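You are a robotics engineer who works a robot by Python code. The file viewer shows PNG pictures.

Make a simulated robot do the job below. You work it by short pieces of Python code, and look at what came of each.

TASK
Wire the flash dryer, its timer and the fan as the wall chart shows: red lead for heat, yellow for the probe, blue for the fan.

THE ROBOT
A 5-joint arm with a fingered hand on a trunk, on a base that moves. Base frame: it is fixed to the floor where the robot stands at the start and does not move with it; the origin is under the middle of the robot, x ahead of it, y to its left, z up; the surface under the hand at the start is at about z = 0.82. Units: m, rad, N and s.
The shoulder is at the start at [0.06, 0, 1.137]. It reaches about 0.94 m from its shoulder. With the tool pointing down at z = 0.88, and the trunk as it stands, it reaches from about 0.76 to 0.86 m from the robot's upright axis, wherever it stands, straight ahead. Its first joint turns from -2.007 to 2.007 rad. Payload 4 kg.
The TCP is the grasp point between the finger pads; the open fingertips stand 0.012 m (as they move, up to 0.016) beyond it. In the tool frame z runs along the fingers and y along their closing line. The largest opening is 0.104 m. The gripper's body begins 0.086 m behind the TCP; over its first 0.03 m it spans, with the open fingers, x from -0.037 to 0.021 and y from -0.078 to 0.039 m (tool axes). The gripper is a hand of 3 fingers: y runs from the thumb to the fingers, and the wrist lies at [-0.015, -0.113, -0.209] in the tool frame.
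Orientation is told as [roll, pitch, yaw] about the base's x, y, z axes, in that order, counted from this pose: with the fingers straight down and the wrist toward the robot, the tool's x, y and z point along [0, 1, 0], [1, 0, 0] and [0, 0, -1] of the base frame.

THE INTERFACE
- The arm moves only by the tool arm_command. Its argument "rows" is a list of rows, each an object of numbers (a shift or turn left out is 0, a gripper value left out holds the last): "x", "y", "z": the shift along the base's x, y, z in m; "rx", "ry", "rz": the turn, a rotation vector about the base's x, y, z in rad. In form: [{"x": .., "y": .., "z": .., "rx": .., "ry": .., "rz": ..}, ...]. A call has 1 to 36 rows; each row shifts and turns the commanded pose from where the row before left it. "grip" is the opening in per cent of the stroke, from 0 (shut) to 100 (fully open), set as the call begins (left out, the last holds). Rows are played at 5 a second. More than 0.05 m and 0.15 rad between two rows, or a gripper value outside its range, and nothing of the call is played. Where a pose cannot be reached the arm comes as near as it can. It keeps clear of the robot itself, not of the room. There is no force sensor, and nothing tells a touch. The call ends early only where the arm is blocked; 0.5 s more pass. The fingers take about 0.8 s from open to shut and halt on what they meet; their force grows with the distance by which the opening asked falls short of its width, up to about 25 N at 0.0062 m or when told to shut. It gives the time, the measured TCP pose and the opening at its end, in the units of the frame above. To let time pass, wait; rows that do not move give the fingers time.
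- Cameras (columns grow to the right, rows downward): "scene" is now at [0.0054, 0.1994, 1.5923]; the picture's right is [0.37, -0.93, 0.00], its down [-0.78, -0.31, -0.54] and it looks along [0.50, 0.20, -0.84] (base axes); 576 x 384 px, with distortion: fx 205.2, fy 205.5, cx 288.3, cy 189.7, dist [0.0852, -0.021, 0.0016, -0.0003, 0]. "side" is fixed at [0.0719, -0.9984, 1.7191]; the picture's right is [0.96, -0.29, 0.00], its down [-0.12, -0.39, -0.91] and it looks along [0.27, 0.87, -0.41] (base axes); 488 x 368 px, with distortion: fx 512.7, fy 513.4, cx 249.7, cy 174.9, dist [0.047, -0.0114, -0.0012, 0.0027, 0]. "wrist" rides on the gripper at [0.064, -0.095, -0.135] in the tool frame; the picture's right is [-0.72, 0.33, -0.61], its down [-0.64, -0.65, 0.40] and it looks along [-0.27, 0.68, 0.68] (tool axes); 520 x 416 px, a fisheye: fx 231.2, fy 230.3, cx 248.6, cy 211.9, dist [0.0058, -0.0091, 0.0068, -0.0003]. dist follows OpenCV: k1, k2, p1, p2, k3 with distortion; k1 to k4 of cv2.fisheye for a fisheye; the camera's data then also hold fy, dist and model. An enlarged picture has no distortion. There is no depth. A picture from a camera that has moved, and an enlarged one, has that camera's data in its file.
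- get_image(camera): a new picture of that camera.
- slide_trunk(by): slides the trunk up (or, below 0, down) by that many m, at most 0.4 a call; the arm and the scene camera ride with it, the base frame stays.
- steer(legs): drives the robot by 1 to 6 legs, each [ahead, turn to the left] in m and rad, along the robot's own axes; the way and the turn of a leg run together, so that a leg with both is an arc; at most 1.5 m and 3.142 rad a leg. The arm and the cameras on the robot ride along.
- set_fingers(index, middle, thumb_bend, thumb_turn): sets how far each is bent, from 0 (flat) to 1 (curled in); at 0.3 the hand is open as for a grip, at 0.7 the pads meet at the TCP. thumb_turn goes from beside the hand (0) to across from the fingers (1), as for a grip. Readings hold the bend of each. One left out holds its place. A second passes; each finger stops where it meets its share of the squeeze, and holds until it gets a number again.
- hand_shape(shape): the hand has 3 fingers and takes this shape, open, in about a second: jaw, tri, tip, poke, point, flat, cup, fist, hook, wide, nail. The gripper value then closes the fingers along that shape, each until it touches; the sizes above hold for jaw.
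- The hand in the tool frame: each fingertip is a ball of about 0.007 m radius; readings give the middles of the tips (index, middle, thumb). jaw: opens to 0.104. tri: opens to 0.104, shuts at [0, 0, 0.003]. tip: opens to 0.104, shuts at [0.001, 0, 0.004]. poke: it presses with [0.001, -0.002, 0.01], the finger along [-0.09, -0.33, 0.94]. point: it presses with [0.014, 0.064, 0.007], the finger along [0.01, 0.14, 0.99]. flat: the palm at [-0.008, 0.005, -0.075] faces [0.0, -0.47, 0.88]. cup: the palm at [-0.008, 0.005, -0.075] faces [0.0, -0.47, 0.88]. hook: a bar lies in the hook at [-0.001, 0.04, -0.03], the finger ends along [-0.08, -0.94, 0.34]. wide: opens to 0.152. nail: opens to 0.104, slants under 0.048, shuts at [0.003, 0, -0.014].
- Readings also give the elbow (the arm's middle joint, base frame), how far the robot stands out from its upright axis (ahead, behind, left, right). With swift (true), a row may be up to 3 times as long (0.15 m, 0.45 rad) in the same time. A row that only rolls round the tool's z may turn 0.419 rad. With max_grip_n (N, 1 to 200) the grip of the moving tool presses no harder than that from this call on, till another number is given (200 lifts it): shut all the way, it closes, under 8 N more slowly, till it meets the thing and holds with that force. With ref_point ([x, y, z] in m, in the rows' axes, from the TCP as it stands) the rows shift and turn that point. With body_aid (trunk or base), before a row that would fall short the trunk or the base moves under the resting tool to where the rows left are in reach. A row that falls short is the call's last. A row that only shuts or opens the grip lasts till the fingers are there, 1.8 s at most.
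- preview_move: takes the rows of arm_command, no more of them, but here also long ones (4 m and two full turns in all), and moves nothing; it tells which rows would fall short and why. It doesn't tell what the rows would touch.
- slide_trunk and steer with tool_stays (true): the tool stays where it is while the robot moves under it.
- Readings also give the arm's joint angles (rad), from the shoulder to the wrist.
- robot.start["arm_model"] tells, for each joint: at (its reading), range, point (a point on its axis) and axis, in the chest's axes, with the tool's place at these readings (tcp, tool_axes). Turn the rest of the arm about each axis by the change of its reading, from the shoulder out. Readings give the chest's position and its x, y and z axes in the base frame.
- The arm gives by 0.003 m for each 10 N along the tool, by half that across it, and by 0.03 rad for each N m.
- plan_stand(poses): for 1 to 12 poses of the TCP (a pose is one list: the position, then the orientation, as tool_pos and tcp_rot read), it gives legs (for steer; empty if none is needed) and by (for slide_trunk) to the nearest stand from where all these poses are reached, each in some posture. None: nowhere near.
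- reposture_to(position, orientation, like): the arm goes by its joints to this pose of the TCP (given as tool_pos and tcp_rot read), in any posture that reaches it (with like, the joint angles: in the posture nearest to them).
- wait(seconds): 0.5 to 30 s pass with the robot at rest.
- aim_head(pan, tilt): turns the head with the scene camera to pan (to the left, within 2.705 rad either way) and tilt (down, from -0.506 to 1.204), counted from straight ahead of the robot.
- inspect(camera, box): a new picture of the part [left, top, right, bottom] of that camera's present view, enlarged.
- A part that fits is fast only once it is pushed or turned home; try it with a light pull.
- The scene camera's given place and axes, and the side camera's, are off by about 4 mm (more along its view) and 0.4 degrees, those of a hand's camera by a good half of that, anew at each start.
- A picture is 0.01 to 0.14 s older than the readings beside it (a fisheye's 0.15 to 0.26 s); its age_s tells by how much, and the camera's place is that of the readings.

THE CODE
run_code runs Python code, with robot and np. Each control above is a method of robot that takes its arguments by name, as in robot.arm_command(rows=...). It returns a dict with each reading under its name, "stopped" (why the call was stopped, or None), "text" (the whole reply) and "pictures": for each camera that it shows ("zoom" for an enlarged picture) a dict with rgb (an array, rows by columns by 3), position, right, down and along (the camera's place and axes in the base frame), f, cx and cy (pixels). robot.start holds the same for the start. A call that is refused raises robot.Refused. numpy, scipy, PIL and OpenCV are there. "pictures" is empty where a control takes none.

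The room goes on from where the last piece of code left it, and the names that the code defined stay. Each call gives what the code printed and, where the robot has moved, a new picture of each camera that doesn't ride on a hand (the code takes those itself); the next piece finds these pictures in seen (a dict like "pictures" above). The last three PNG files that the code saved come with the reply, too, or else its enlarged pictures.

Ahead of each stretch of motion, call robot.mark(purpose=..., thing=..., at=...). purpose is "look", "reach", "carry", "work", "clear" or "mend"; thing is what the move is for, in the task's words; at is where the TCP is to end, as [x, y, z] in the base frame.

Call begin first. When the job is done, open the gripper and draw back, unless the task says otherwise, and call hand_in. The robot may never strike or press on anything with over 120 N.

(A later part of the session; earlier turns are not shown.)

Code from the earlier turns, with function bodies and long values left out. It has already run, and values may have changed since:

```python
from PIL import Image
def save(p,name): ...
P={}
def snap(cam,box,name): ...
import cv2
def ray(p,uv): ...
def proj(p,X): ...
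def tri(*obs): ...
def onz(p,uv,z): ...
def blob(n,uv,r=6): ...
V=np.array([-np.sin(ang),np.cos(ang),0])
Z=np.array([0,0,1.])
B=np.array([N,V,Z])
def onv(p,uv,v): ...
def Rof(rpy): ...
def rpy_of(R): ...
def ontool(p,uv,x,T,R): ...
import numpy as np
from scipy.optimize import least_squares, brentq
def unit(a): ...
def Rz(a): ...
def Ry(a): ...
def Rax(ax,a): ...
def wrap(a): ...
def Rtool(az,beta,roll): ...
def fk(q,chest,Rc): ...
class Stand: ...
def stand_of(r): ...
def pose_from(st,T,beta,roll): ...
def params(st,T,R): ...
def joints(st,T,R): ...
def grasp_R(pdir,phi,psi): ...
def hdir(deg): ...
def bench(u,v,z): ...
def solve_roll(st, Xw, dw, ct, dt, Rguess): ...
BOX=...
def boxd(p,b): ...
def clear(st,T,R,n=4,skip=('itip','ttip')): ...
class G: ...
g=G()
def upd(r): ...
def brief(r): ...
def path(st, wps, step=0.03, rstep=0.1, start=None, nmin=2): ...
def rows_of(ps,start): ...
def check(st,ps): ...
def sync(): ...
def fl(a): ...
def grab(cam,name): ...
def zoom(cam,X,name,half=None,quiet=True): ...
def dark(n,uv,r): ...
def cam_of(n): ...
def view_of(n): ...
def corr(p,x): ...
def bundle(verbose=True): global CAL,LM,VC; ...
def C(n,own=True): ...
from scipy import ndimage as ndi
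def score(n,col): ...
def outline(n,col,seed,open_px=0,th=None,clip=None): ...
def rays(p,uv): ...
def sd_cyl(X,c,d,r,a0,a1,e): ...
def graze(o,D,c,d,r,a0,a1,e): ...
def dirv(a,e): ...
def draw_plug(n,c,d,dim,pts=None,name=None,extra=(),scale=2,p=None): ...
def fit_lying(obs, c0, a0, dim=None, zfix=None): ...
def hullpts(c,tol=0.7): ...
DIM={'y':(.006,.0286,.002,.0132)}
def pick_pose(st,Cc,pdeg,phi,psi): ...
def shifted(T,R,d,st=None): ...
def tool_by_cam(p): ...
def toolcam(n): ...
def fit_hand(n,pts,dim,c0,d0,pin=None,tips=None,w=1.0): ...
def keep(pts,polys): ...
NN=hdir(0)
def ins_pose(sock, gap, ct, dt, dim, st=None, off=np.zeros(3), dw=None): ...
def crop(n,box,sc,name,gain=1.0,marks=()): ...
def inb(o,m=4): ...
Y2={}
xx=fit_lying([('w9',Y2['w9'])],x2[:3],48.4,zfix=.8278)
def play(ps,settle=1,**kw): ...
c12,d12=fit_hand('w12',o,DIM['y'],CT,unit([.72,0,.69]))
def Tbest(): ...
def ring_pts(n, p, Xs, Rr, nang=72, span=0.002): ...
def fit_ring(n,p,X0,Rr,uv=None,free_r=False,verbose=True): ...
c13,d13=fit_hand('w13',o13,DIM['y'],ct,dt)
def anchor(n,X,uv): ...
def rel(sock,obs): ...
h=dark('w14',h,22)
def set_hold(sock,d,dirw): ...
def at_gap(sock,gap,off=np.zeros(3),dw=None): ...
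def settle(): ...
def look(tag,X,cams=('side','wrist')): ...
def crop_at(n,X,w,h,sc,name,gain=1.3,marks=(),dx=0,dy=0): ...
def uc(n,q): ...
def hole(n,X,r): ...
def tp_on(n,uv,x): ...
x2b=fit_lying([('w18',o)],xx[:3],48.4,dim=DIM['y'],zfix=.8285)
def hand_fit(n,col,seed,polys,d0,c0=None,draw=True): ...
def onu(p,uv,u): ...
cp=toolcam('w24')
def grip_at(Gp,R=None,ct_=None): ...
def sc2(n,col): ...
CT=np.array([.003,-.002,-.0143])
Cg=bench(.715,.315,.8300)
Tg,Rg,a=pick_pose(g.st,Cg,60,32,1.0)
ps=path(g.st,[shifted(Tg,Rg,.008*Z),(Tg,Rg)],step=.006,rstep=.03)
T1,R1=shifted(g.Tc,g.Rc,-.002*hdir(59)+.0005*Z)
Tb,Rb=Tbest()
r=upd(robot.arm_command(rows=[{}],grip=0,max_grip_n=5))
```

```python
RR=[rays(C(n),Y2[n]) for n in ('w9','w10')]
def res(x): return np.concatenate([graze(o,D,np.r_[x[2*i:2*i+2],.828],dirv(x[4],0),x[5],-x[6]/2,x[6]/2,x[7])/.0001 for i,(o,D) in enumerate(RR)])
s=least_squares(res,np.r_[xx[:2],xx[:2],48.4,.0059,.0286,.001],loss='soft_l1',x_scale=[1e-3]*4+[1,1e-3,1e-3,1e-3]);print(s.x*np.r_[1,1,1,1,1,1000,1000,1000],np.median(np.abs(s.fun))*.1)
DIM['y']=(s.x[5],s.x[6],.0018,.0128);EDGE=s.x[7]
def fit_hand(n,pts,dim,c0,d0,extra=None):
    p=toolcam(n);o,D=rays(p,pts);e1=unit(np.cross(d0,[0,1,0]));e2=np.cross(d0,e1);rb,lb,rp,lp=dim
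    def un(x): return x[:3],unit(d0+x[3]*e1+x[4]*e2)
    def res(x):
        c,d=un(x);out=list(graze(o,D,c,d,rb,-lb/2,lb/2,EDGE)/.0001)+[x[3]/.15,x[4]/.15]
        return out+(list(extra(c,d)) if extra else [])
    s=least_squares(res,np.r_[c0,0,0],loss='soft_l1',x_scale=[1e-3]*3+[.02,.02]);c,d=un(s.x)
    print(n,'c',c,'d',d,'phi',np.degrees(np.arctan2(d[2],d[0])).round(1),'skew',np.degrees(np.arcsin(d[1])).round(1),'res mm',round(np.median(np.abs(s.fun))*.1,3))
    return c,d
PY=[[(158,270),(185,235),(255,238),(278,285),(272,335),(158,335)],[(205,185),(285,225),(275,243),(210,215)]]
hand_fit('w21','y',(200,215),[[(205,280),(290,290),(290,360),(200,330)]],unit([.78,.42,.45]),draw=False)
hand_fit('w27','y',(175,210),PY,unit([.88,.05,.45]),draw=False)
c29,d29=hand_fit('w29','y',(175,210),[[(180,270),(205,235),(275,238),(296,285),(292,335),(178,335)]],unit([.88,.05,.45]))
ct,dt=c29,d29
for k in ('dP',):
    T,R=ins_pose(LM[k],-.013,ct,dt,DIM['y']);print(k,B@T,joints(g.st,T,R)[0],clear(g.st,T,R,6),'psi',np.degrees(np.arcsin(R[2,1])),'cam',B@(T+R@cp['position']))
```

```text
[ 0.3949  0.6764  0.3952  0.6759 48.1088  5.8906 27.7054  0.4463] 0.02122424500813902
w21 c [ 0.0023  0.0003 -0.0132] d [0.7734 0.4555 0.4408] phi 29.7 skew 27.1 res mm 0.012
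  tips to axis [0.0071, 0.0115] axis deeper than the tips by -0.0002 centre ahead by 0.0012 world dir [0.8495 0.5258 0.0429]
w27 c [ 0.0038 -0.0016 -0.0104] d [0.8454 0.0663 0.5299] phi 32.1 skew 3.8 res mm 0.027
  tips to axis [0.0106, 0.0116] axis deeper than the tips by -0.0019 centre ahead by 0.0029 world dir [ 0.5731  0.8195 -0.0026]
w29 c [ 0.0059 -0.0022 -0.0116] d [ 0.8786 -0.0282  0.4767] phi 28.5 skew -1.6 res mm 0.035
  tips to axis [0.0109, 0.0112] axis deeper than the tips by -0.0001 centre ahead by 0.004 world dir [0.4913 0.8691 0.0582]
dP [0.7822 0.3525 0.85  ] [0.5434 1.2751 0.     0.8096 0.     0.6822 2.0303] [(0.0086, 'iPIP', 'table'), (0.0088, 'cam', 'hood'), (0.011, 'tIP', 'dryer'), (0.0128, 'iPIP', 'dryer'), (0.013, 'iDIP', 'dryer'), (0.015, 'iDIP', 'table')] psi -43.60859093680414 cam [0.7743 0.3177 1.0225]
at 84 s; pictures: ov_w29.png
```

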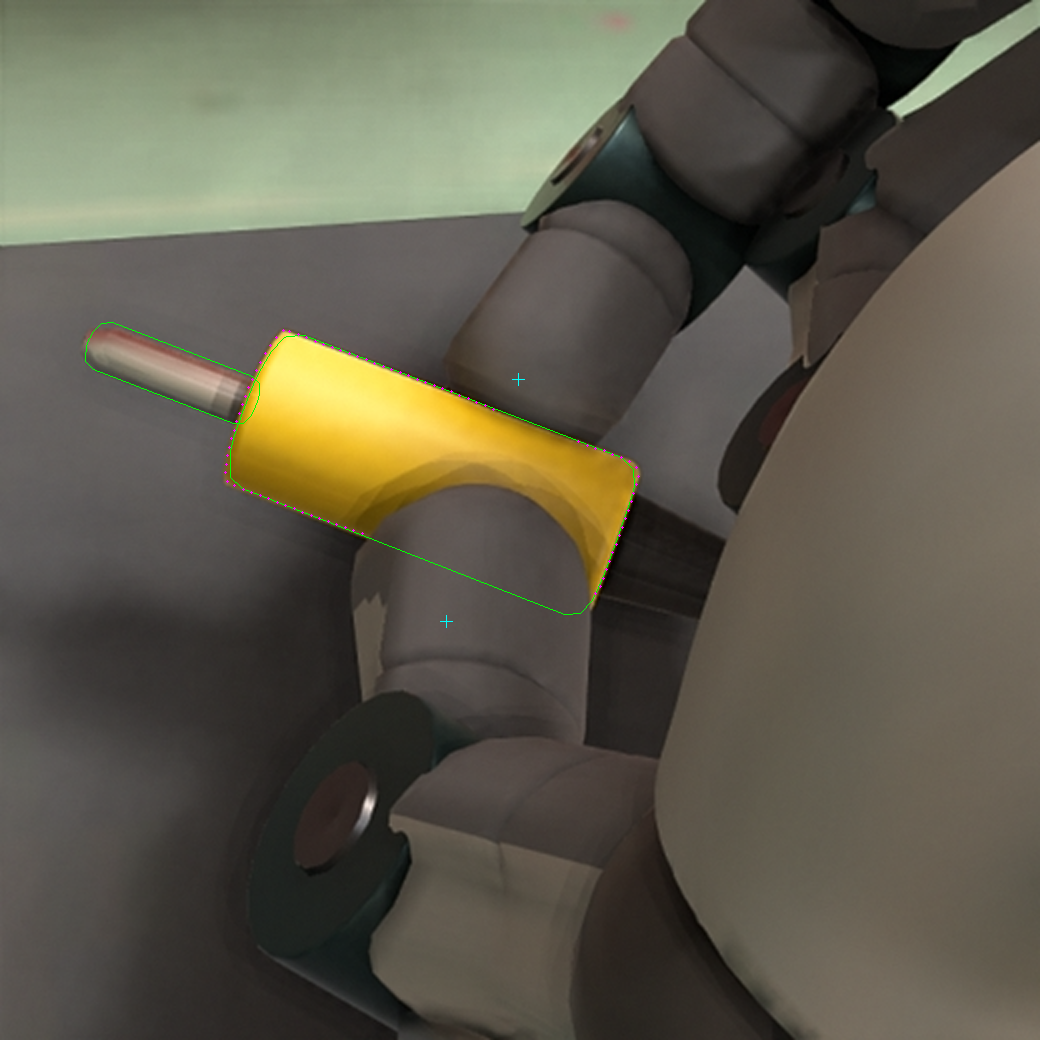

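```python
DIM['y']=(DIM['y'][0],DIM['y'][1],.0018,.0132)
BOX['hood']=((.799,.30,.972),(1,.482,1.025))
Tp,Rp=ins_pose(LM['dP'],.008,ct,dt,DIM['y'])
Tm,Rm=ins_pose(LM['dP'],.028,ct,dt,DIM['y'],off=bench(0,-.004,.003))
ps=path(g.st,[(Tm,Rm),(Tp,Rp)],step=.014,rstep=.11);check(g.st,ps)
robot.mark(purpose='carry',thing='yellow plug to the dryer PROBE socket',at=fl(ins_pose(LM['dP'],-.013,ct,dt,DIM['y'])[0]))
play(ps,settle=0);settle()
look('30',LM['dP']-.018*NN,('scene','side','wrist'))
crop_at('s30',LM['dP'],70,60,12,'k30',1.7);crop_at('c30',LM['dP'],70,80,10,'k30c',1.5,dy=15)
```

```text
19 rows; least clearance (0.0085, 'iPIP', 'table') joint margins [1.3533 1.3414 0.9551 1.417  0.9681]
t 87.8 stopped None | tcp(bench) [0.7607 0.3522 0.8499] w 0.0057 tips [[0.0032, 0.0088, -0.0126], [-0.0087, -0.0041, -0.0559], [0.0017, -0.0132, -0.0145]] bend [0.75, 0.99, 0.5, 1.0] q [0.541, 1.185, 0.0, 0.991, 0.0, 0.593, 2.032] chestz 1.1369
  off the aim: pos [-0.0001 -0.0003 -0.0001] rot [-0.0003  0.003  -0.0002]
k30 crop origin 235 151 scale 12
k30c crop origin 250 149 scale 10
at 88 s; pictures: scene, side, w30.png, k30.png, k30c.png
```

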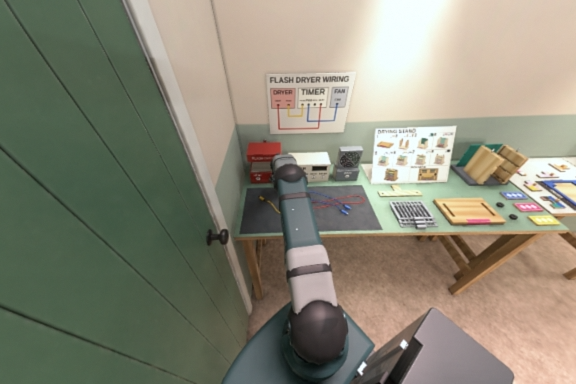

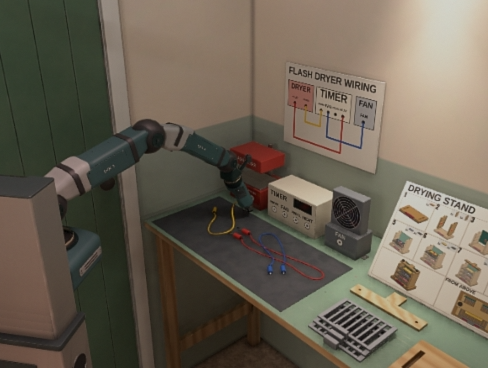

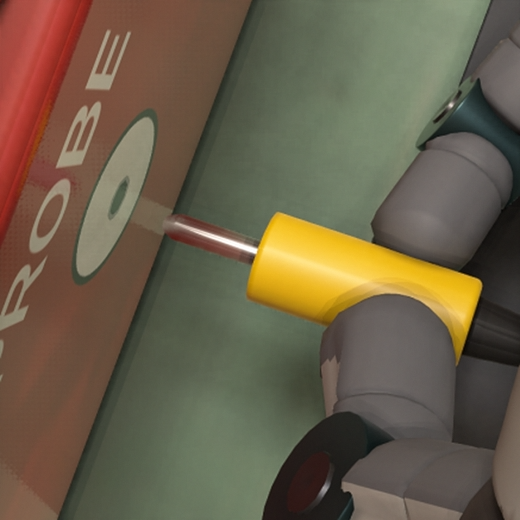

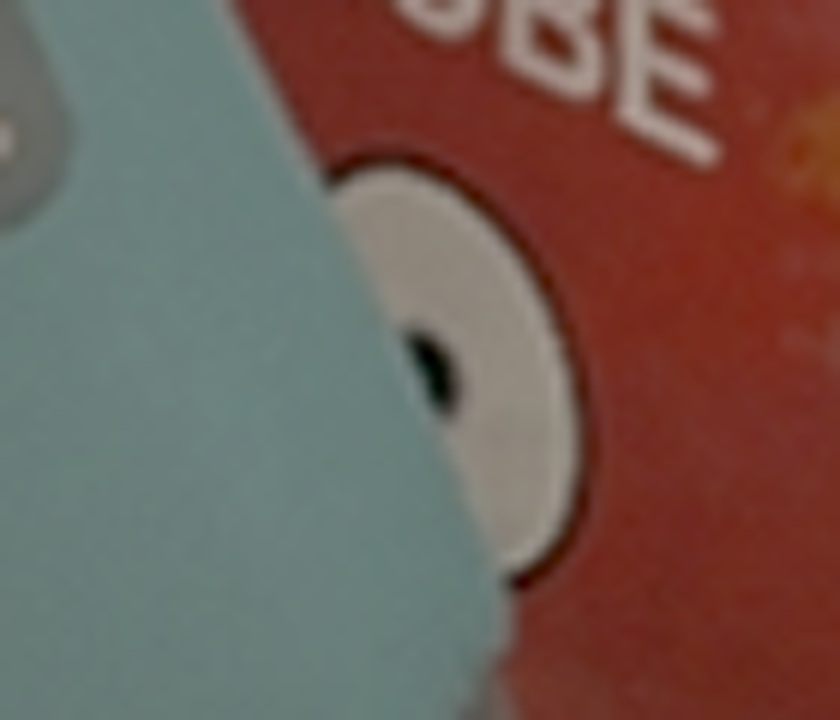

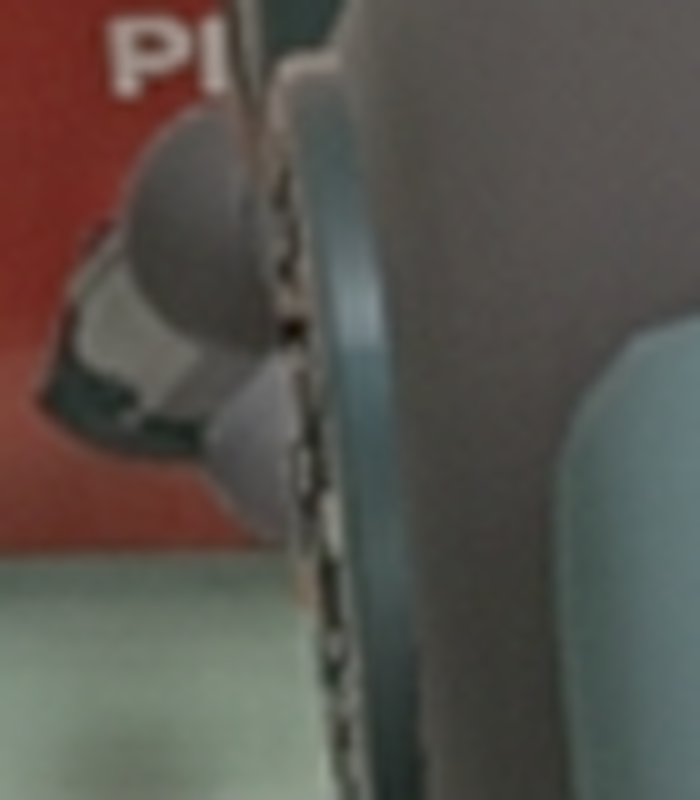

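```python
def pin_rel(n,col,seed,polys,d0,sock,hh,c0,draw=False):
    o=keep(inb(hullpts(outline(n,col,seed,7))),polys);c,d_=fit_hand(n,o,DIM[col],c0,d0)
    tip=c+d_*(DIM[col][1]/2+DIM[col][3]);Tq,Rq=tool_by_cam(P[n]);p=C(n,False);pa=dict(p);o_,dd=ray(p,hh);e=(sock-o_)-((sock-o_)@dd)*dd
    dp=Tq+e+Rq@tip-sock
    X,Rr=fit_ring(n,p,sock,.01145,uv=hh,verbose=False)
    print('  tip-hole by pose',B@dp,'by ring size',B@(Tq+Rq@tip-X),'dir',B@Rq@d_,'cam tool z',Tq[2].round(4),'shift',B@e)
    if draw: draw_plug(n,c,d_,DIM[col],o,p=toolcam(n),extra=[tip])
    return dp,Rq@d_,c,d_
P13=[[(295,330),(330,290),(380,275),(470,285),(470,350),(295,350)],[(343,240),(430,268),(430,288),(345,266)]]
pin_rel('w14','y',(290,280),P13,d13,LM['tP'],h,c13)
pin_rel('w15','y',(300,262),[[(x+13,y-18) for x,y in pl] for pl in P13],d13,LM['tP'],uc('w15',(308,408)),c13)
h30=hole('w30',LM['dP'],14);print(h30)
P30=[[(325,322),(345,290),(420,285),(458,330),(455,370),(325,370)]]
dp,dw,c30,d30=pin_rel('w30','y',(300,260),P30,d29,LM['dP'],h30,c29,True)
crop_at('w30',LM['dP'],240,200,4,'k30w',1.2,dx=50)
```

```text
w14 c [ 0.0002 -0.0023  0.0048] d [0.7451 0.0414 0.6657] phi 41.8 skew 2.4 res mm 0.011
  tip-hole by pose [-0.0128 -0.0011  0.001 ] by ring size [-0.0131 -0.001   0.0012] dir [ 0.9997 -0.0015 -0.0246] cam tool z 0.864 shift [-0.0001 -0.0014 -0.0003]
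w15 c [ 0.0001 -0.0021  0.0051] d [0.7475 0.0398 0.663 ] phi 41.6 skew 2.3 res mm 0.019
  tip-hole by pose [-0.0029  0.0001  0.0033] by ring size [-0.0033  0.0001  0.0037] dir [ 1.      0.0047 -0.0001] cam tool z 0.8652 shift [ 0.0013 -0.0013  0.0004]
(np.float64(119.56487995058009), np.float64(194.3346500059774))
w30 c [ 0.0061 -0.003  -0.0123] d [ 0.862  -0.0553  0.5038] phi 30.3 skew -3.2 res mm 0.017
  tip-hole by pose [-0.0068  0.001   0.0009] by ring size [-0.0069  0.0008  0.    ] dir [ 0.9991  0.0424 -0.0058] cam tool z 0.8502 shift [ 0.0003 -0.0013 -0.0002]
k30w crop origin 51 83 scale 4
at 88 s; pictures: ov_w30.png, k30w.png
```

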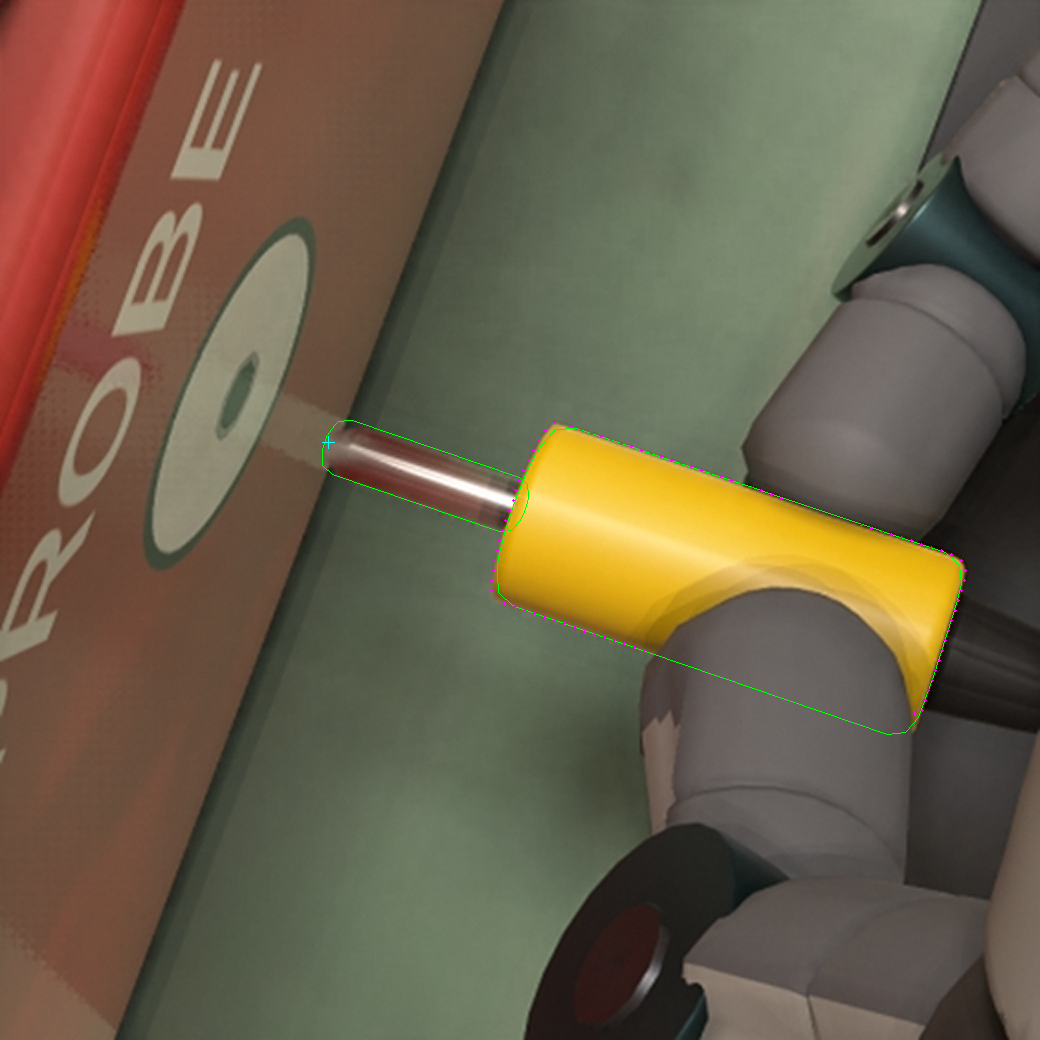

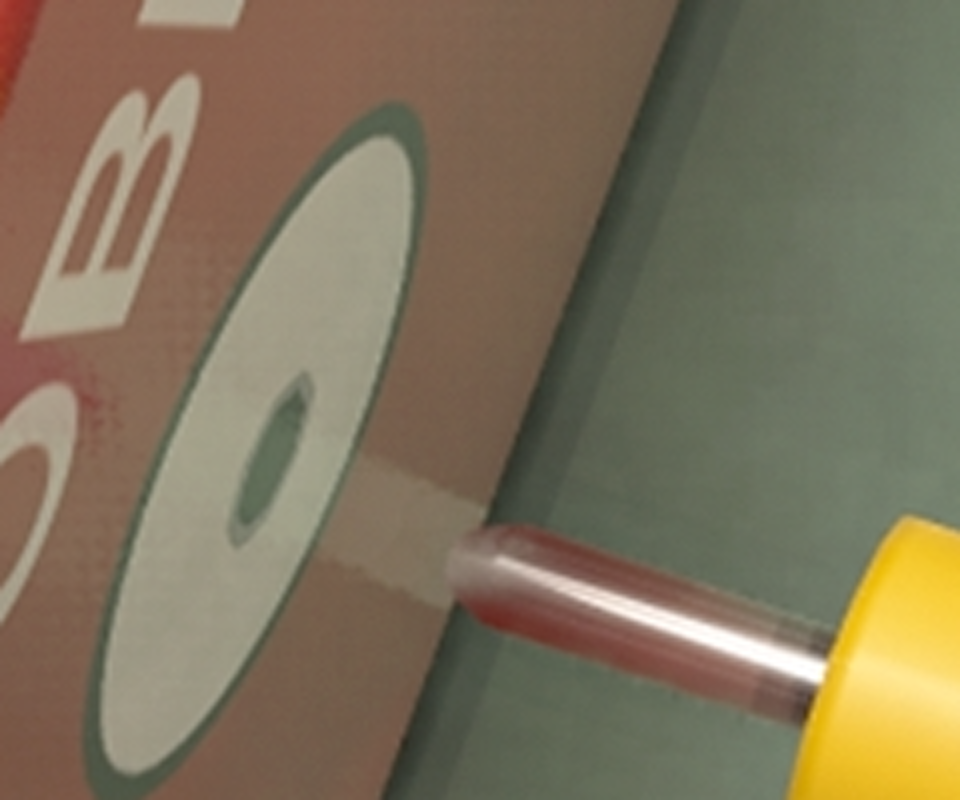

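```python
lib4=r'''
def edge_at(im,q,nrm,half=4.0):
    s=np.arange(-half,half+.01,.25);pts=q+np.outer(s,nrm);t=np.array([-nrm[1],nrm[0]])
    pr=np.mean([np.stack([ndi.map_coordinates(im[...,k],[pts[:,1]+j*t[1],pts[:,0]+j*t[0]],order=1) for k in range(3)],1) for j in (-1,0,1)],0)
    gr=np.linalg.norm(np.diff(pr,axis=0),axis=1);sm=(s[1:]+s[:-1])/2;gs=ndi.gaussian_filter1d(gr,2);i=np.argmax(gs)
    if i<4 or i>len(sm)-5: return None
    w=np.clip(gs-.4*gs[i],0,None)*(np.abs(sm-sm[i])<=2)
    return q+nrm*(w@sm)/w.sum(),pr[0],pr[-1],gs[i]*4
def sil(p,c,d,r,a0,a1,e,step=3.0):
    e1=unit(np.cross(d,[.1,.2,.97]));e2=np.cross(d,e1);t=np.linspace(0,2*np.pi,90,endpoint=False);ci=np.outer(np.cos(t),e1)+np.outer(np.sin(t),e2)
    X=np.concatenate([c+d*a+rr*ci for a,rr in ((a0,r-e),(a0+.3*e,r-.3*e),(a0+e,r),(a1-e,r),(a1-.3*e,r-.3*e),(a1,r-e))])-p['position']
    Q=np.stack([p['cx']+p['f']*(X@p['right'])/(X@p['along']),p['cy']+p['f']*(X@p['down'])/(X@p['along'])],1)
    H=cv2.convexHull(Q.astype(np.float32))[:,0].astype(float);H=np.r_[H,H[:1]];L=np.r_[0,np.cumsum(np.linalg.norm(np.diff(H,axis=0),axis=1))]
    f=lambda s:np.stack([np.interp(s%L[-1],L,H[:,k]) for k in (0,1)],1)
    s=np.arange(0,L[-1],step);q=f(s);tt=f(s+1)-f(s-1);tt/=np.linalg.norm(tt,axis=1)[:,None];nr=np.stack([tt[:,1],-tt[:,0]],1)
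    nr*=np.sign(np.sum((q-q.mean(0))*nr,1))[:,None];return q,nr
def cscore(v,col): return {'y':min(v[0],v[1])-v[2],'r':v[0]-max(v[1],v[2]),'b':v[2]-v[0]}[col]
def body_edges(n,p,c,d,dim,col,polys=(),half=4.0):
    im=P[n]['rgb'].astype(float);q,nr=sil(p,c,d,dim[0],-dim[1]/2,dim[1]/2,EDGE);out=[];H,W=im.shape[:2]
    for a,b in zip(q,nr):
        if min(a)<7 or a[0]>W-8 or a[1]>H-8 or not len(keep([a],polys)): continue
        e=edge_at(im,a,b,half)
        if e is not None and cscore(e[1],col)>25 and cscore(e[1],col)-cscore(e[2],col)>22: out.append(e[0])
    return np.array(out)
def pin_edges(n,p,c,d,dim,half=3.5):
    im=P[n]['rgb'].astype(float);rb,lb,rp,lp=dim;q,nr=sil(p,c,d,rp,lb/2,lb/2+lp,.0002);out=[]
    A,Bq=proj(p,c+d*(lb/2+.15*lp)),proj(p,c+d*(lb/2+.8*lp));ax=Bq-A
    for a,b in zip(q,nr):
        if 0<(a-A)@ax/(ax@ax)<1 and abs(b@unit(ax))<.3 and min(a)>7:
            e=edge_at(im,a,b,half)
            if e is not None and e[3]>6: out.append(e[0])
    return np.array(out).reshape(-1,2)
def refine(n,col,c0,d0,polys=(),p=None,extra=None,pin=False,verbose=True):
    p=p or toolcam(n);dim=DIM[col];c,d=c0,d0
    for it in range(3):
        pts=body_edges(n,p,c,d,dim,col,polys);o,D=rays(p,pts);e1=unit(np.cross(d,p['along']));e2=np.cross(d,e1);db=d
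        pp=pin_edges(n,p,c,d,dim) if pin else np.zeros((0,2));o2,D2=rays(p,pp)
        def un(x): return x[:3],unit(db+x[3]*e1+x[4]*e2)
        def res(x):
            c,d=un(x);out=list(graze(o,D,c,d,dim[0],-dim[1]/2,dim[1]/2,EDGE)/5e-5)
            if len(pp): out+=list(graze(o2,D2,c,d,dim[2],dim[1]/2,dim[1]/2+dim[3],.0002)/2e-4)
            return out+(list(extra(c,d)) if extra else [])
        s=least_squares(res,np.r_[c,0,0],loss='cauchy',x_scale=[1e-3]*3+[.02,.02]);c,d=un(s.x)
    if verbose: print(n,'c',c,'d',d,'phi',np.degrees(np.arctan2(d[2],d[0])).round(1),'skew',np.degrees(np.arcsin(d[1])).round(1),'n',len(pts),'res mm',round(np.median(np.abs(s.fun[:len(pts)]))*.05,3))
    return c,d,pts
def disc_edges(n,p,X,R,skip=None):
    im=P[n]['rgb'].astype(float);out=[]
    for t in np.linspace(0,2*np.pi,120,endpoint=False):
        f=lambda t:proj(p,X+R*(np.cos(t)*V+np.sin(t)*Z));q=f(t);tt=unit(f(t+.01)-f(t-.01));nr=np.array([tt[1],-tt[0]]);nr*=np.sign((q-proj(p,X))@nr)
        wid=(proj(p,X+(R+.001)*(np.cos(t)*V+np.sin(t)*Z))-q)@nr
        if wid<3.2 or min(q)<7 or max(q)>512: continue
        e=edge_at(im,q,nr,2.75)
        if e is not None and e[1].mean()>e[2].mean()+20: out.append(e[0])
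    return np.array(out)
def fit_disc(n,p,X0,R,free=False):
    X=X0.copy();d0=np.linalg.norm(X0-p['position'])
    for it in range(3):
        pts=disc_edges(n,p,X,R);o,D=rays(p,pts)
        def res(x):
            t=((x[:3]-o)@NN)/(D@NN);Q=o+t[:,None]*D-x[:3]
            return np.r_[(np.linalg.norm(Q,axis=1)-x[3])/5e-5,(np.linalg.norm(x[:3]-o)-d0)/1e-5 if free else (x[3]-R)/1e-6,(x[:3]-X0)/.003]
        s=least_squares(res,np.r_[X,R],loss='cauchy',x_scale=1e-3);X,R=s.x[:3],s.x[3]
    return X,R,len(pts)
'''
open('lib4.py','w').write(lib4);exec(lib4)
# size of the plug from views where it lies on the mat
VW=[]
for n,polys in (('w9',[]),('w10',[]),('w21',[[(205,280),(290,290),(290,360),(200,330)]]),('w19',[[(205,270),(290,290),(290,360),(200,330)]])):
    x=xx if n in('w9','w10') else x2b;p=C(n,False);o=keep(inb(hullpts(outline(n,'y',proj(p,x[:3]),7))),polys)
    import io,contextlib
    with contextlib.redirect_stdout(io.StringIO()): x=fit_lying([(n,o)],x[:3],x[3],zfix=.828)
    VW.append((n,p,x,body_edges(n,p,x[:3],hdir(x[3]),(x[5],x[6]-.0006),'y',polys)))
for n,p,x,pts in VW:
    o,D=rays(p,pts)
    s=least_squares(lambda y:graze(o,D,np.r_[y[:2],.828],hdir(y[2]),y[3],-y[4]/2,y[4]/2,y[5])/5e-5,np.r_[x[:2],x[3],.0059,.0277,.0005],loss='cauchy',x_scale=[1e-3,1e-3,1,1e-3,1e-3,1e-3])
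    print(n,len(pts),s.x[2],s.x[3:]*1000,np.median(np.abs(s.fun))*.05)
```

```text
w9 136 48.33451451812273 [ 5.9308 27.6516  0.2245] 0.005450731525594599
w10 143 48.356949741725636 [ 5.9208 27.5642  0.195 ] 0.005782065785843102
w21 126 46.07608644453312 [ 5.9713 27.7928  0.1543] 0.0062529325954145155
w19 127 46.174868653535576 [ 5.9911 27.6708 -0.0735] 0.005722367886230699
at 88 s; pictures: none, as the robot has not moved
```

```python
DIM['y']=(.00595,.02767,.00178,.0132);EDGE=.0002
RD=.0110
def measure(n,col,c0,d0,polys,sock,hh,verbose=True):
    c,d_,pts=refine(n,col,c0,d0,polys,verbose=verbose);tip=c+d_*(DIM[col][1]/2+DIM[col][3])
    Tq,Rq=tool_by_cam(P[n]);p=C(n,False);o_,dd=ray(p,hh);X0=o_+dd*((sock-o_)@dd)
    Xf,Rf,k=fit_disc(n,p,X0,RD,True);Xs,_,_=fit_disc(n,p,X0,RD)
    tw=Tq+Rq@tip;print('  tip-hole by pose',B@(tw-X0),'| disc R',round(Rf*1000,3),k,'by disc size',B@(tw-Xs),'| dir',B@Rq@d_)
    return tw-X0,Rq@d_,c,d_,pts
measure('w14','y',np.array([.0002,-.0023,.0048]),unit([.745,.04,.666]),P13,LM['tP'],h)
measure('w15','y',np.array([.0002,-.0023,.0048]),unit([.745,.04,.666]),[[(x+13,y-18) for x,y in pl] for pl in P13],LM['tP'],uc('w15',(308,408)))
refine('w12','y',c12,d12,[[(157,283),(200,250),(260,235),(320,245),(320,310),(157,310)],[(203,205),(285,228),(285,245),(205,228)]])
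refine('w29','y',c29,d29,[[(180,270),(205,235),(275,238),(296,285),(292,335),(178,335)]])
dp,dw,c30,d30,pts=measure('w30','y',c30,d30,P30,LM['dP'],h30)
```

```text
w14 c [-0.0013  0.0002  0.0087] d [0.7429 0.0473 0.6678] phi 42.0 skew 2.7 n 68 res mm 0.005
  tip-hole by pose [-0.0113 -0.0003 -0.0037] | disc R 10.828 98 by disc size [-0.0129 -0.0007 -0.001 ] | dir [ 0.9995 -0.0039 -0.0308]
w15 c [-0.0009 -0.0006  0.0074] d [0.742  0.0424 0.669 ] phi 42.0 skew 2.4 n 67 res mm 0.012
  tip-hole by pose [-0.0021  0.0007  0.0004] | disc R 10.812 93 by disc size [-0.0037  0.0003  0.0033] | dir [ 1.      0.0082 -0.0079]
w12 c [-0.0008 -0.0007  0.0068] d [0.7236 0.0595 0.6876] phi 43.5 skew 3.4 n 58 res mm 0.01
w29 c [ 0.0057 -0.0021 -0.0113] d [ 0.8734 -0.0252  0.4863] phi 29.1 skew -1.4 n 140 res mm 0.033
w30 c [ 0.0055 -0.0024 -0.0113] d [ 0.8572 -0.0499  0.5126] phi 30.9 skew -2.9 n 159 res mm 0.022
  tip-hole by pose [-0.0068  0.0014 -0.0006] | disc R 10.841 47 by disc size [-0.0077  0.0007  0.0016] | dir [ 0.9989  0.0454 -0.0167]
at 88 s; pictures: none, as the robot has not moved
```

```python
RD=.01083
def sd_cyl(X,c,d,r,a0,a1,e):
    Y=X-c;a=Y@d;rho=np.linalg.norm(Y-a[...,None]*d,axis=-1)
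    if np.ndim(e): e=np.where(a>(a0+a1)/2,e[0],e[1])
    q1=rho-r+e;q2=np.abs(a-(a0+a1)/2)-(a1-a0)/2+e
    return np.minimum(np.maximum(q1,q2),0)+np.hypot(np.maximum(q1,0),np.maximum(q2,0))-e
views=[(n,p,x[:3],hdir(x[3]),pts,True) for n,p,x,pts in VW]
for n,c0,d0,pl in (('w27',np.array([.0038,-.0016,-.0104]),unit([.845,.066,.53]),PY),('w29',c29,d29,[[(180,270),(205,235),(275,238),(296,285),(292,335),(178,335)]]),('w30',c30,d30,P30),('w24',np.array([.0036,-.001,-.0125]),unit([.88,.07,.47]),PY),('w25',np.array([.0045,-.0025,-.012]),unit([.97,.07,.22]),PY)):
    c,d_,pts=refine(n,'y',c0,d0,pl,verbose=False);views.append((n,toolcam(n),c,d_,pts,False))
RRs=[rays(v[1],v[4]) for v in views]
def unp(x,i):
    n,p,c,d_,pts,ly=views[i];y=x[4+5*i:9+5*i];e1=unit(np.cross(d_,p['along']));return c+y[:3],unit(d_+y[3]*e1+y[4]*np.cross(d_,e1))
def res(x):
    out=[]
    for i,v in enumerate(views):
        c,d_=unp(x,i);out+=list(graze(*RRs[i],c,d_,x[0],-x[1]/2,x[1]/2,(x[2],x[3]))/3e-5)
        if v[5]: out+=[(c[2]-.828)/7e-4,d_[2]/.005]
    return out
s=least_squares(res,np.r_[.00595,.0277,.0003,.0006,np.zeros(5*len(views))],loss='soft_l1',x_scale=np.r_[[1e-3]*4,np.tile([1e-3]*3+[.02,.02],len(views))],max_nfev=25)
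print(s.x[:4]*1000,np.median(np.abs(s.fun))*.03)
for i,v in enumerate(views):
    c,d_=unp(s.x,i);print(v[0],B@c if v[5] else c,d_,np.degrees(np.arctan2(d_[2],d_[0])).round(1),np.median(np.abs(graze(*RRs[i],c,d_,s.x[0],-s.x[1]/2,s.x[1]/2,s.x[2:4])))*1000)
prof=s.x[:4]
```

```text
[ 5.9276 27.8617 -0.1629  0.9093] 0.011663259172111912
w9 [0.6379 0.4539 0.8281] [0.2982 0.9545 0.0023] 0.4 0.0051493384437646325
w10 [0.638  0.4533 0.8278] [0.2981 0.9545 0.0012] 0.2 0.005523043548252143
w21 [0.638  0.4549 0.8289] [0.3329 0.9429 0.0044] 0.8 0.006042936171120599
w19 [0.6392 0.4553 0.8291] [0.3312 0.9436 0.0038] 0.7 0.014409682064613072
w27 [ 0.0036 -0.0014 -0.0101] [0.8702 0.0277 0.492 ] 29.5 0.018028909904957
w29 [ 0.0054 -0.0016 -0.0107] [ 0.8705 -0.0218  0.4916] 29.5 0.015254421475007808
w30 [ 0.0051 -0.0016 -0.0104] [ 0.8557 -0.0464  0.5153] 31.1 0.027111713915831635
w24 [ 0.0035 -0.0012 -0.0122] [0.8924 0.0582 0.4475] 26.6 0.015854359058905153
w25 [ 0.0036 -0.0011 -0.0101] [ 0.9847 -0.0018  0.1743] 10.0 0.0131363203101139
at 88 s; pictures: none, as the robot has not moved
```

```python
DIM['y']=(prof[0],prof[1],.00178,.0132);EDGE2=(0.0,prof[3])
def tip_len(n,p,c,d_,lb,lp):
    A=proj(p,c+d_*(lb/2+lp));Bq=proj(p,c+d_*(lb/2+lp+.001));e=edge_at(P[n]['rgb'].astype(float),A,unit(Bq-A),8)
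    return None if e is None else (round((lp+.001*(e[0]-A)@(Bq-A)/((Bq-A)@(Bq-A)))*1000,2),round(e[3],1),round(float(np.degrees(np.arcsin(unit(c-p['position'])@d_))),1))
for i,v in enumerate(views):
    c,d_=unp(s.x,i);print(v[0],tip_len(v[0],v[1],c,d_,prof[1],.0132))
i=6;c,d_=unp(s.x,i);rs=graze(*RRs[i],c,d_,prof[0],-prof[1]/2,prof[1]/2,prof[2:4])*1000
im=cv2.resize(P['w30']['rgb'][180:400,150:520].copy(),None,fx=3,fy=3,interpolation=cv2.INTER_CUBIC)
for q,r_ in zip(views[i][4],rs): cv2.circle(im,(int((q[0]-150+.5)*3),int((q[1]-180+.5)*3)),int(1+abs(r_)*50),(255,0,255) if r_>0 else (0,255,255),1)
Image.fromarray(im).save('res30.png')
Tq,Rq=tool_by_cam(P['w30']);p=C('w30',False);o_,dd=ray(p,h30);X0=o_+dd*((LM['dP']-o_)@dd);Xs,_,_=fit_disc('w30',p,X0,RD)
tw=Tq+Rq@(c+d_*(prof[1]/2+.0132));print(B@(tw-Xs),B@Rq@d_)
```

```text
w9 (np.float64(14.16), np.float64(35.2), 22.2)
w10 (np.float64(14.28), np.float64(35.8), 24.3)
w21 (np.float64(14.0), np.float64(29.0), 17.9)
w19 (np.float64(13.94), np.float64(34.2), 16.2)
w27 (np.float64(13.24), np.float64(15.5), 4.8)
w29 (np.float64(13.64), np.float64(23.6), 3.6)
w30 (np.float64(13.88), np.float64(12.2), 4.1)
w24 (np.float64(13.65), np.float64(48.8), 3.0)
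w25 (np.float64(14.1), np.float64(59.5), -12.3)
[-0.007   0.0012 -0.0023] [ 0.9988  0.045  -0.0214]
at 88 s; pictures: res30.png
```

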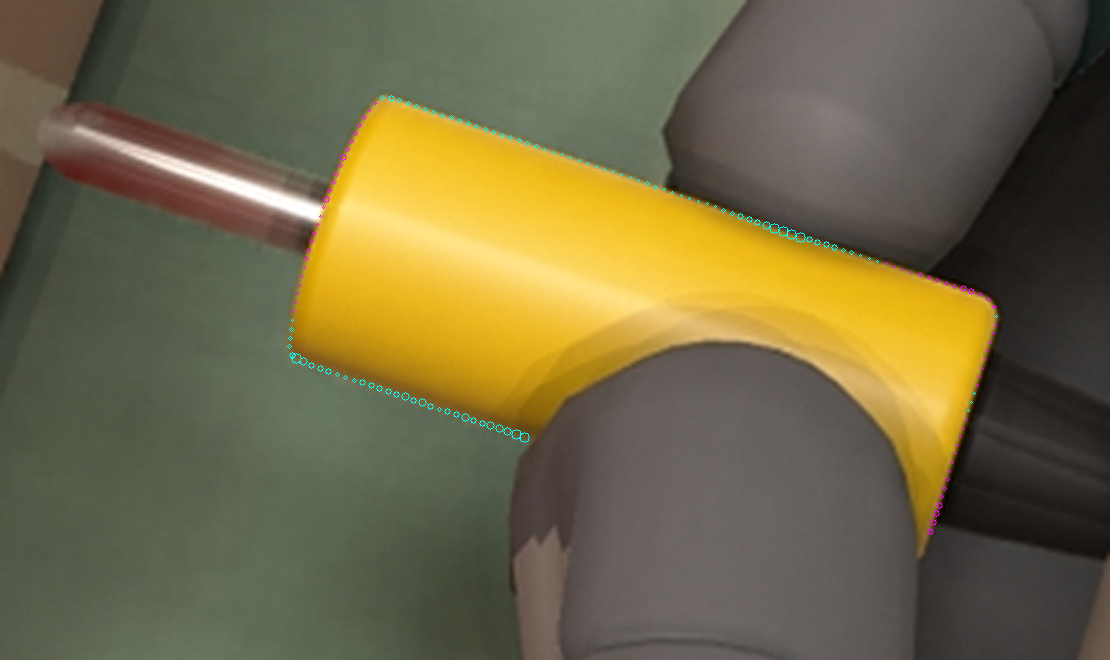

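```python
DIM['y']=(prof[0],prof[1],.00178,.0137)
def refine(n,col,c0,d0,polys=(),p=None,verbose=True,rs=.0001):
    # scale mainly from the length: the faceted body's width varies with its roll
    p=p or toolcam(n);dim=DIM[col];c,d=c0,d0;rr=dim[0]
    for it in range(3):
        pts=body_edges(n,p,c,d,dim,col,polys,half=6 if it==0 else 4);o,D=rays(p,pts);e1=unit(np.cross(d,p['along']));e2=np.cross(d,e1);db=d
        def un(x): return x[:3],unit(db+x[3]*e1+x[4]*e2)
        def res(x):
            c,d=un(x);return np.r_[graze(o,D,c,d,x[5],-dim[1]/2,dim[1]/2,EDGE2)/4e-5,(x[5]-dim[0])/rs]
        s=least_squares(res,np.r_[c,0,0,rr],loss='soft_l1',x_scale=[1e-3]*3+[.02,.02,1e-3]);c,d=un(s.x);rr=s.x[5]
    if verbose: print(n,'c',c,'d',d,'phi',np.degrees(np.arctan2(d[2],d[0])).round(1),'skew',np.degrees(np.arcsin(d[1])).round(1),'r',round(rr*1000,2),'n',len(pts),'res mm',round(np.median(np.abs(s.fun[:len(pts)]))*.04,3),'tip',c+d*(dim[1]/2+dim[3]))
    return c,d,pts
def finger_polys(n):
    # thumb's end joint hides part of the plug
    p=toolcam(n);t=np.array(g.r['fingertips'][2])+np.array([-.0015,0,-.001]);u=proj(p,t);r_=p['f']*.0082/np.linalg.norm(t-p['position'])
    return [[tuple(u+r_*np.array([np.cos(a),np.sin(a)])) for a in np.linspace(0,6.28,16)]]
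def disc_find(n,sock):
    p=C(n,False);best=None;im=P[n]['rgb'].astype(float).mean(2);t=np.linspace(0,2*np.pi,60,endpoint=False);E=np.outer(np.cos(t),V)+np.outer(np.sin(t),Z)
    qi=np.array([proj(p,sock+.0098*e) for e in E]);qo=np.array([proj(p,sock+.0115*e) for e in E]);gI=ndi.gaussian_filter(im,.8)
    sm=lambda q:ndi.map_coordinates(gI,[q[:,1],q[:,0]],order=1,mode='nearest')
    for du in range(-30,31,1):
        for dv in range(-30,31,1):
            sc=np.clip(sm(qi+[du,dv])-sm(qo+[du,dv]),-40,40).sum()
            if best is None or sc>best[0]: best=(sc,du,dv)
    return proj(p,sock)+best[1:]
def measure(n,col,c0,d0,sock,polys=None):
    c,d_,pts=refine(n,col,c0,d0,finger_polys(n) if polys is None else polys);tip=c+d_*(DIM[col][1]/2+DIM[col][3])
    Tq,Rq=tool_by_cam(P[n]);p=C(n,False);o_,dd=ray(p,disc_find(n,sock));X0=o_+dd*((sock-o_)@dd)
    Xf,Rf,k=fit_disc(n,p,X0,RD,True);Xs,_,_=fit_disc(n,p,X0,RD)
    tw=Tq+Rq@tip;print('  tip-hole mm by pose',(B@(tw-Xf)*1000).round(2),'by disc size',(B@(tw-Xs)*1000).round(2),k,'| dir',B@Rq@d_,'| TCP-hole',(B@(Tq-Xf)*1000).round(2))
    return tw-(Xf+Xs)/2,Rq@d_,c,d_
dp,dw,c30,d30=measure('w30','y',c30,d30,LM['dP'])
set_hold(LM['dP'],bench(-.0066,.0013,-.001),dw)
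robot.mark(purpose='work',thing='press the yellow plug into the dryer PROBE socket',at=fl(at_gap(LM['dP'],-.0137)[0]))
play(path(g.st,[at_gap(LM['dP'],.0025)],step=.003,rstep=.02),settle=0);settle()
zoom('wrist',LM['dP']-.018*NN,'w31',half=44)
dp,dw,c31,d31=measure('w31','y',c30,d30,LM['dP'])
crop_at('w31',LM['dP'],240,200,4,'k31w',1.2,dx=50)
```

```text
w30 c [ 0.0052 -0.0018 -0.0106] d [ 0.8535 -0.0456  0.5191] phi 31.3 skew -2.6 r 5.87 n 161 res mm 0.011 tip [ 0.0288 -0.003   0.0037]
  tip-hole mm by pose [-6.53  1.21 -1.93] by disc size [-6.49  1.24 -2.09] 47 | dir [ 0.9986  0.0475 -0.0251] | TCP-hole [-33.69   6.81 -11.01]
t 89.3 stopped None | tcp(bench) [0.7652 0.3517 0.8498] w 0.0057 tips [[0.0032, 0.0088, -0.0126], [-0.0087, -0.0041, -0.0559], [0.0017, -0.0132, -0.0145]] bend [0.75, 0.99, 0.5, 1.0] q [0.539, 1.187, 0.0, 0.998, 0.0, 0.562, 2.084] chestz 1.1369
  off the aim: pos [-0.0003 -0.0011 -0.0007] rot [-0.0035  0.0079  0.0035]
w31 c [ 0.0052 -0.0017 -0.0105] d [ 0.8526 -0.0465  0.5205] phi 31.4 skew -2.7 r 5.87 n 161 res mm 0.01 tip [ 0.0288 -0.0029  0.0039]
  tip-hole mm by pose [-2.33 -0.62 -0.95] by disc size [-2.19 -0.5  -1.52] 48 | dir [ 0.9999  0.0044 -0.0048] | TCP-hole [-29.11   6.34 -10.26]
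k31w crop origin 46 90 scale 4
at 90 s; pictures: scene, side, w31.png, k31w.png
```

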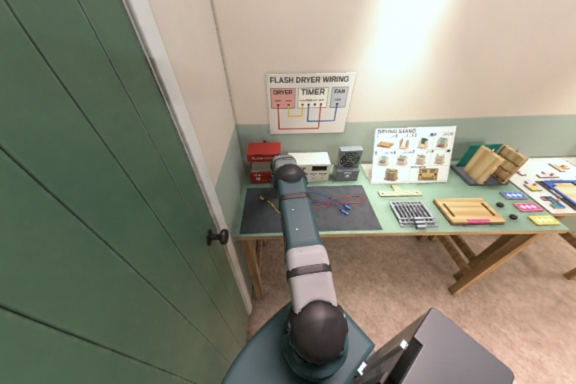

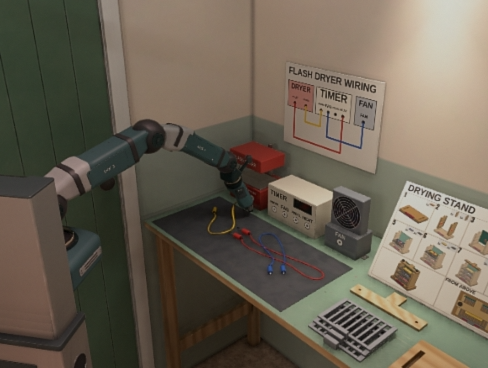

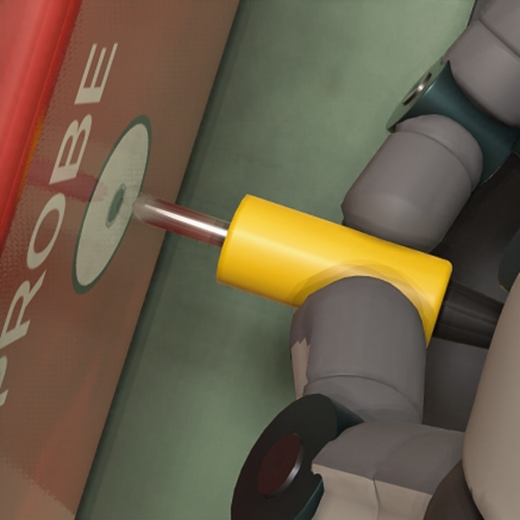

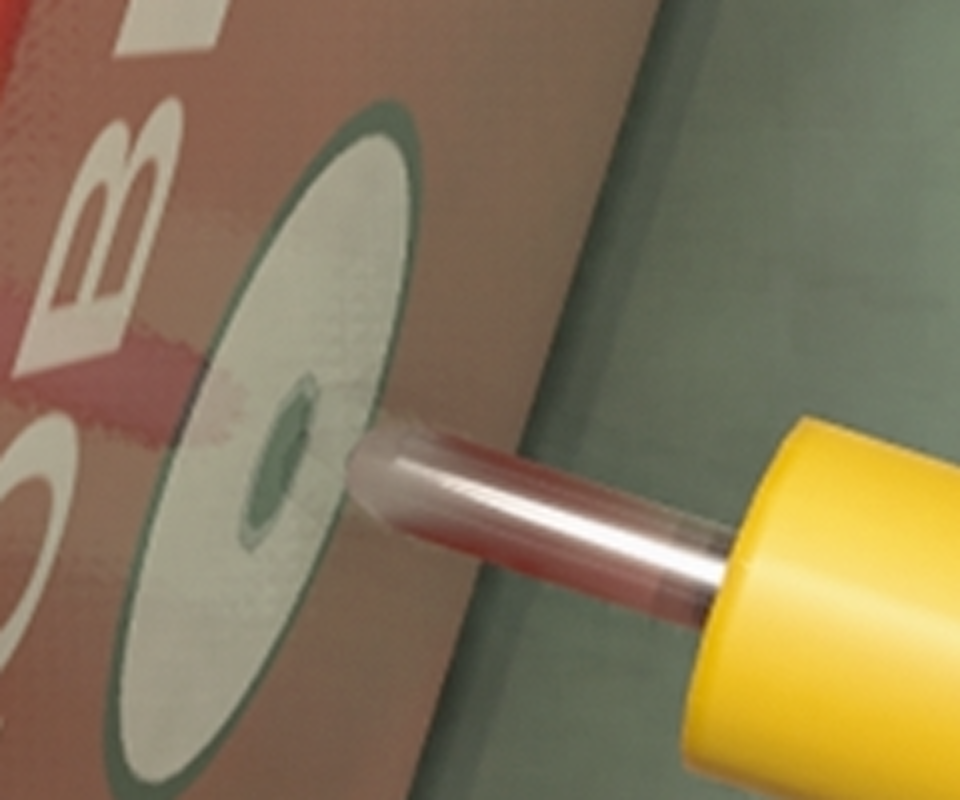

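```python
set_hold(LM['dP'],bench(-.0022,-.00055,-.0012),dw)
def step(sock,gaps,col,c0,d0,tag,off=np.zeros(3),show=True,**kw):
    play([at_gap(sock,x,off) for x in gaps],settle=0,**kw);settle()
    zoom('wrist',sock-.018*NN,'w'+tag,half=44);print('tips',g.r['fingertips'],'w',g.r['gripper_width'])
    out=measure('w'+tag,col,c0,d0,sock)
    if show: crop_at('w'+tag,sock,240,200,4,'k'+tag+'w',1.2,dx=50)
    return out
dp,dw,c32,d32=step(LM['dP'],(.0015,.0005),'y',c31,d31,'32')
```

```text
t 90.6 stopped None | tcp(bench) [0.7667 0.3526 0.8502] w 0.0057 tips [[0.0032, 0.0088, -0.0126], [-0.0087, -0.0041, -0.0559], [0.0017, -0.0132, -0.0145]] bend [0.75, 0.99, 0.5, 1.0] q [0.539, 1.189, 0.0, 0.997, 0.0, 0.555, 2.091] chestz 1.1369
  off the aim: pos [-0.0005 -0.0008 -0.0014] rot [-0.0007  0.0053 -0.0002]
tips [[0.0032, 0.0088, -0.0126], [-0.0087, -0.0041, -0.0559], [0.0017, -0.0132, -0.0145]] w 0.0057
w32 c [ 0.0052 -0.0016 -0.0104] d [ 0.8522 -0.0461  0.5212] phi 31.4 skew -2.6 r 5.87 n 161 res mm 0.011 tip [ 0.0288 -0.0029  0.004 ]
  tip-hole mm by pose [-0.14  0.64 -2.02] by disc size [-0.42  0.43 -0.91] 48 | dir [ 0.9999 -0.0027  0.002 ] | TCP-hole [-26.82   7.8  -11.41]
k32w crop origin 43 94 scale 4
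at 91 s; pictures: scene, side, w32.png, k32w.png
```

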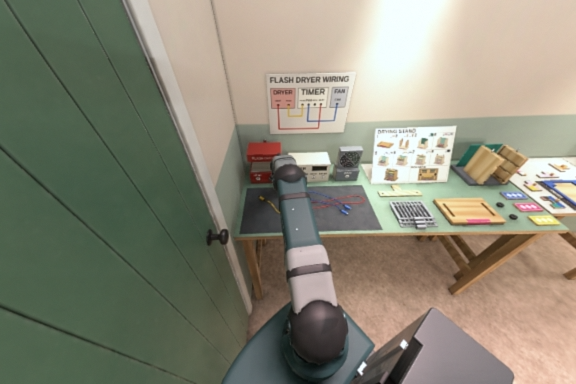

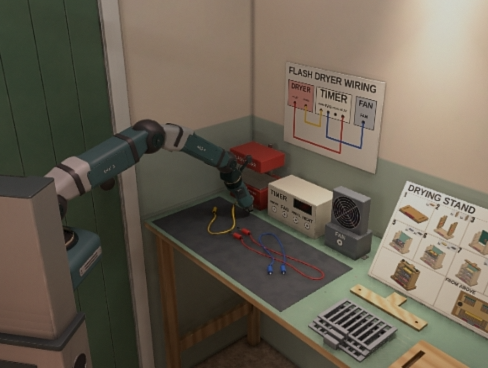

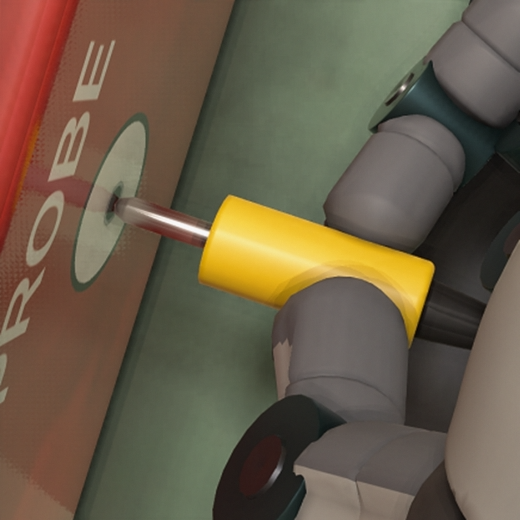

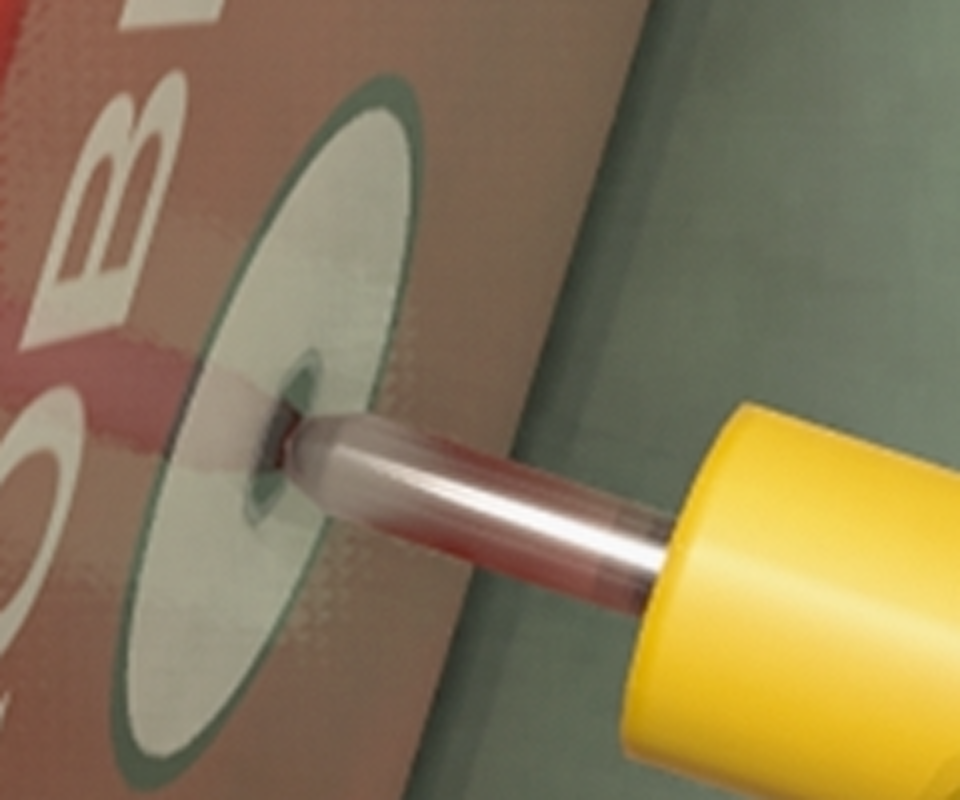

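```python
set_hold(LM['dP'],bench(-.0004,.0002,-.0005),NN)
dp,dw,c33,d33=step(LM['dP'],(-.0005,-.0016),'y',c32,d32,'33')
```

```text
t 91.8 stopped None | tcp(bench) [0.7693 0.3535 0.853 ] w 0.0057 tips [[0.0032, 0.0088, -0.0126], [-0.0087, -0.0041, -0.0559], [0.0017, -0.0132, -0.0145]] bend [0.75, 0.99, 0.5, 1.0] q [0.539, 1.192, 0.0, 0.984, 0.0, 0.562, 2.091] chestz 1.1369
  off the aim: pos [0.0001 0.0003 0.0009] rot [-0.0006  0.0039 -0.0017]
tips [[0.0032, 0.0088, -0.0126], [-0.0087, -0.0041, -0.0559], [0.0017, -0.0132, -0.0145]] w 0.0057
w33 c [ 0.0052 -0.0017 -0.0105] d [ 0.8533 -0.0462  0.5194] phi 31.3 skew -2.6 r 5.88 n 161 res mm 0.012 tip [ 0.0288 -0.003   0.0038]
  tip-hole mm by pose [ 1.39  0.51 -0.17] by disc size [1.28 0.42 0.27] 45 | dir [ 1.    -0.004  0.004] | TCP-hole [-25.24   7.72  -9.76]
k33w crop origin 45 91 scale 4
at 92 s; pictures: scene, side, w33.png, k33w.png
```

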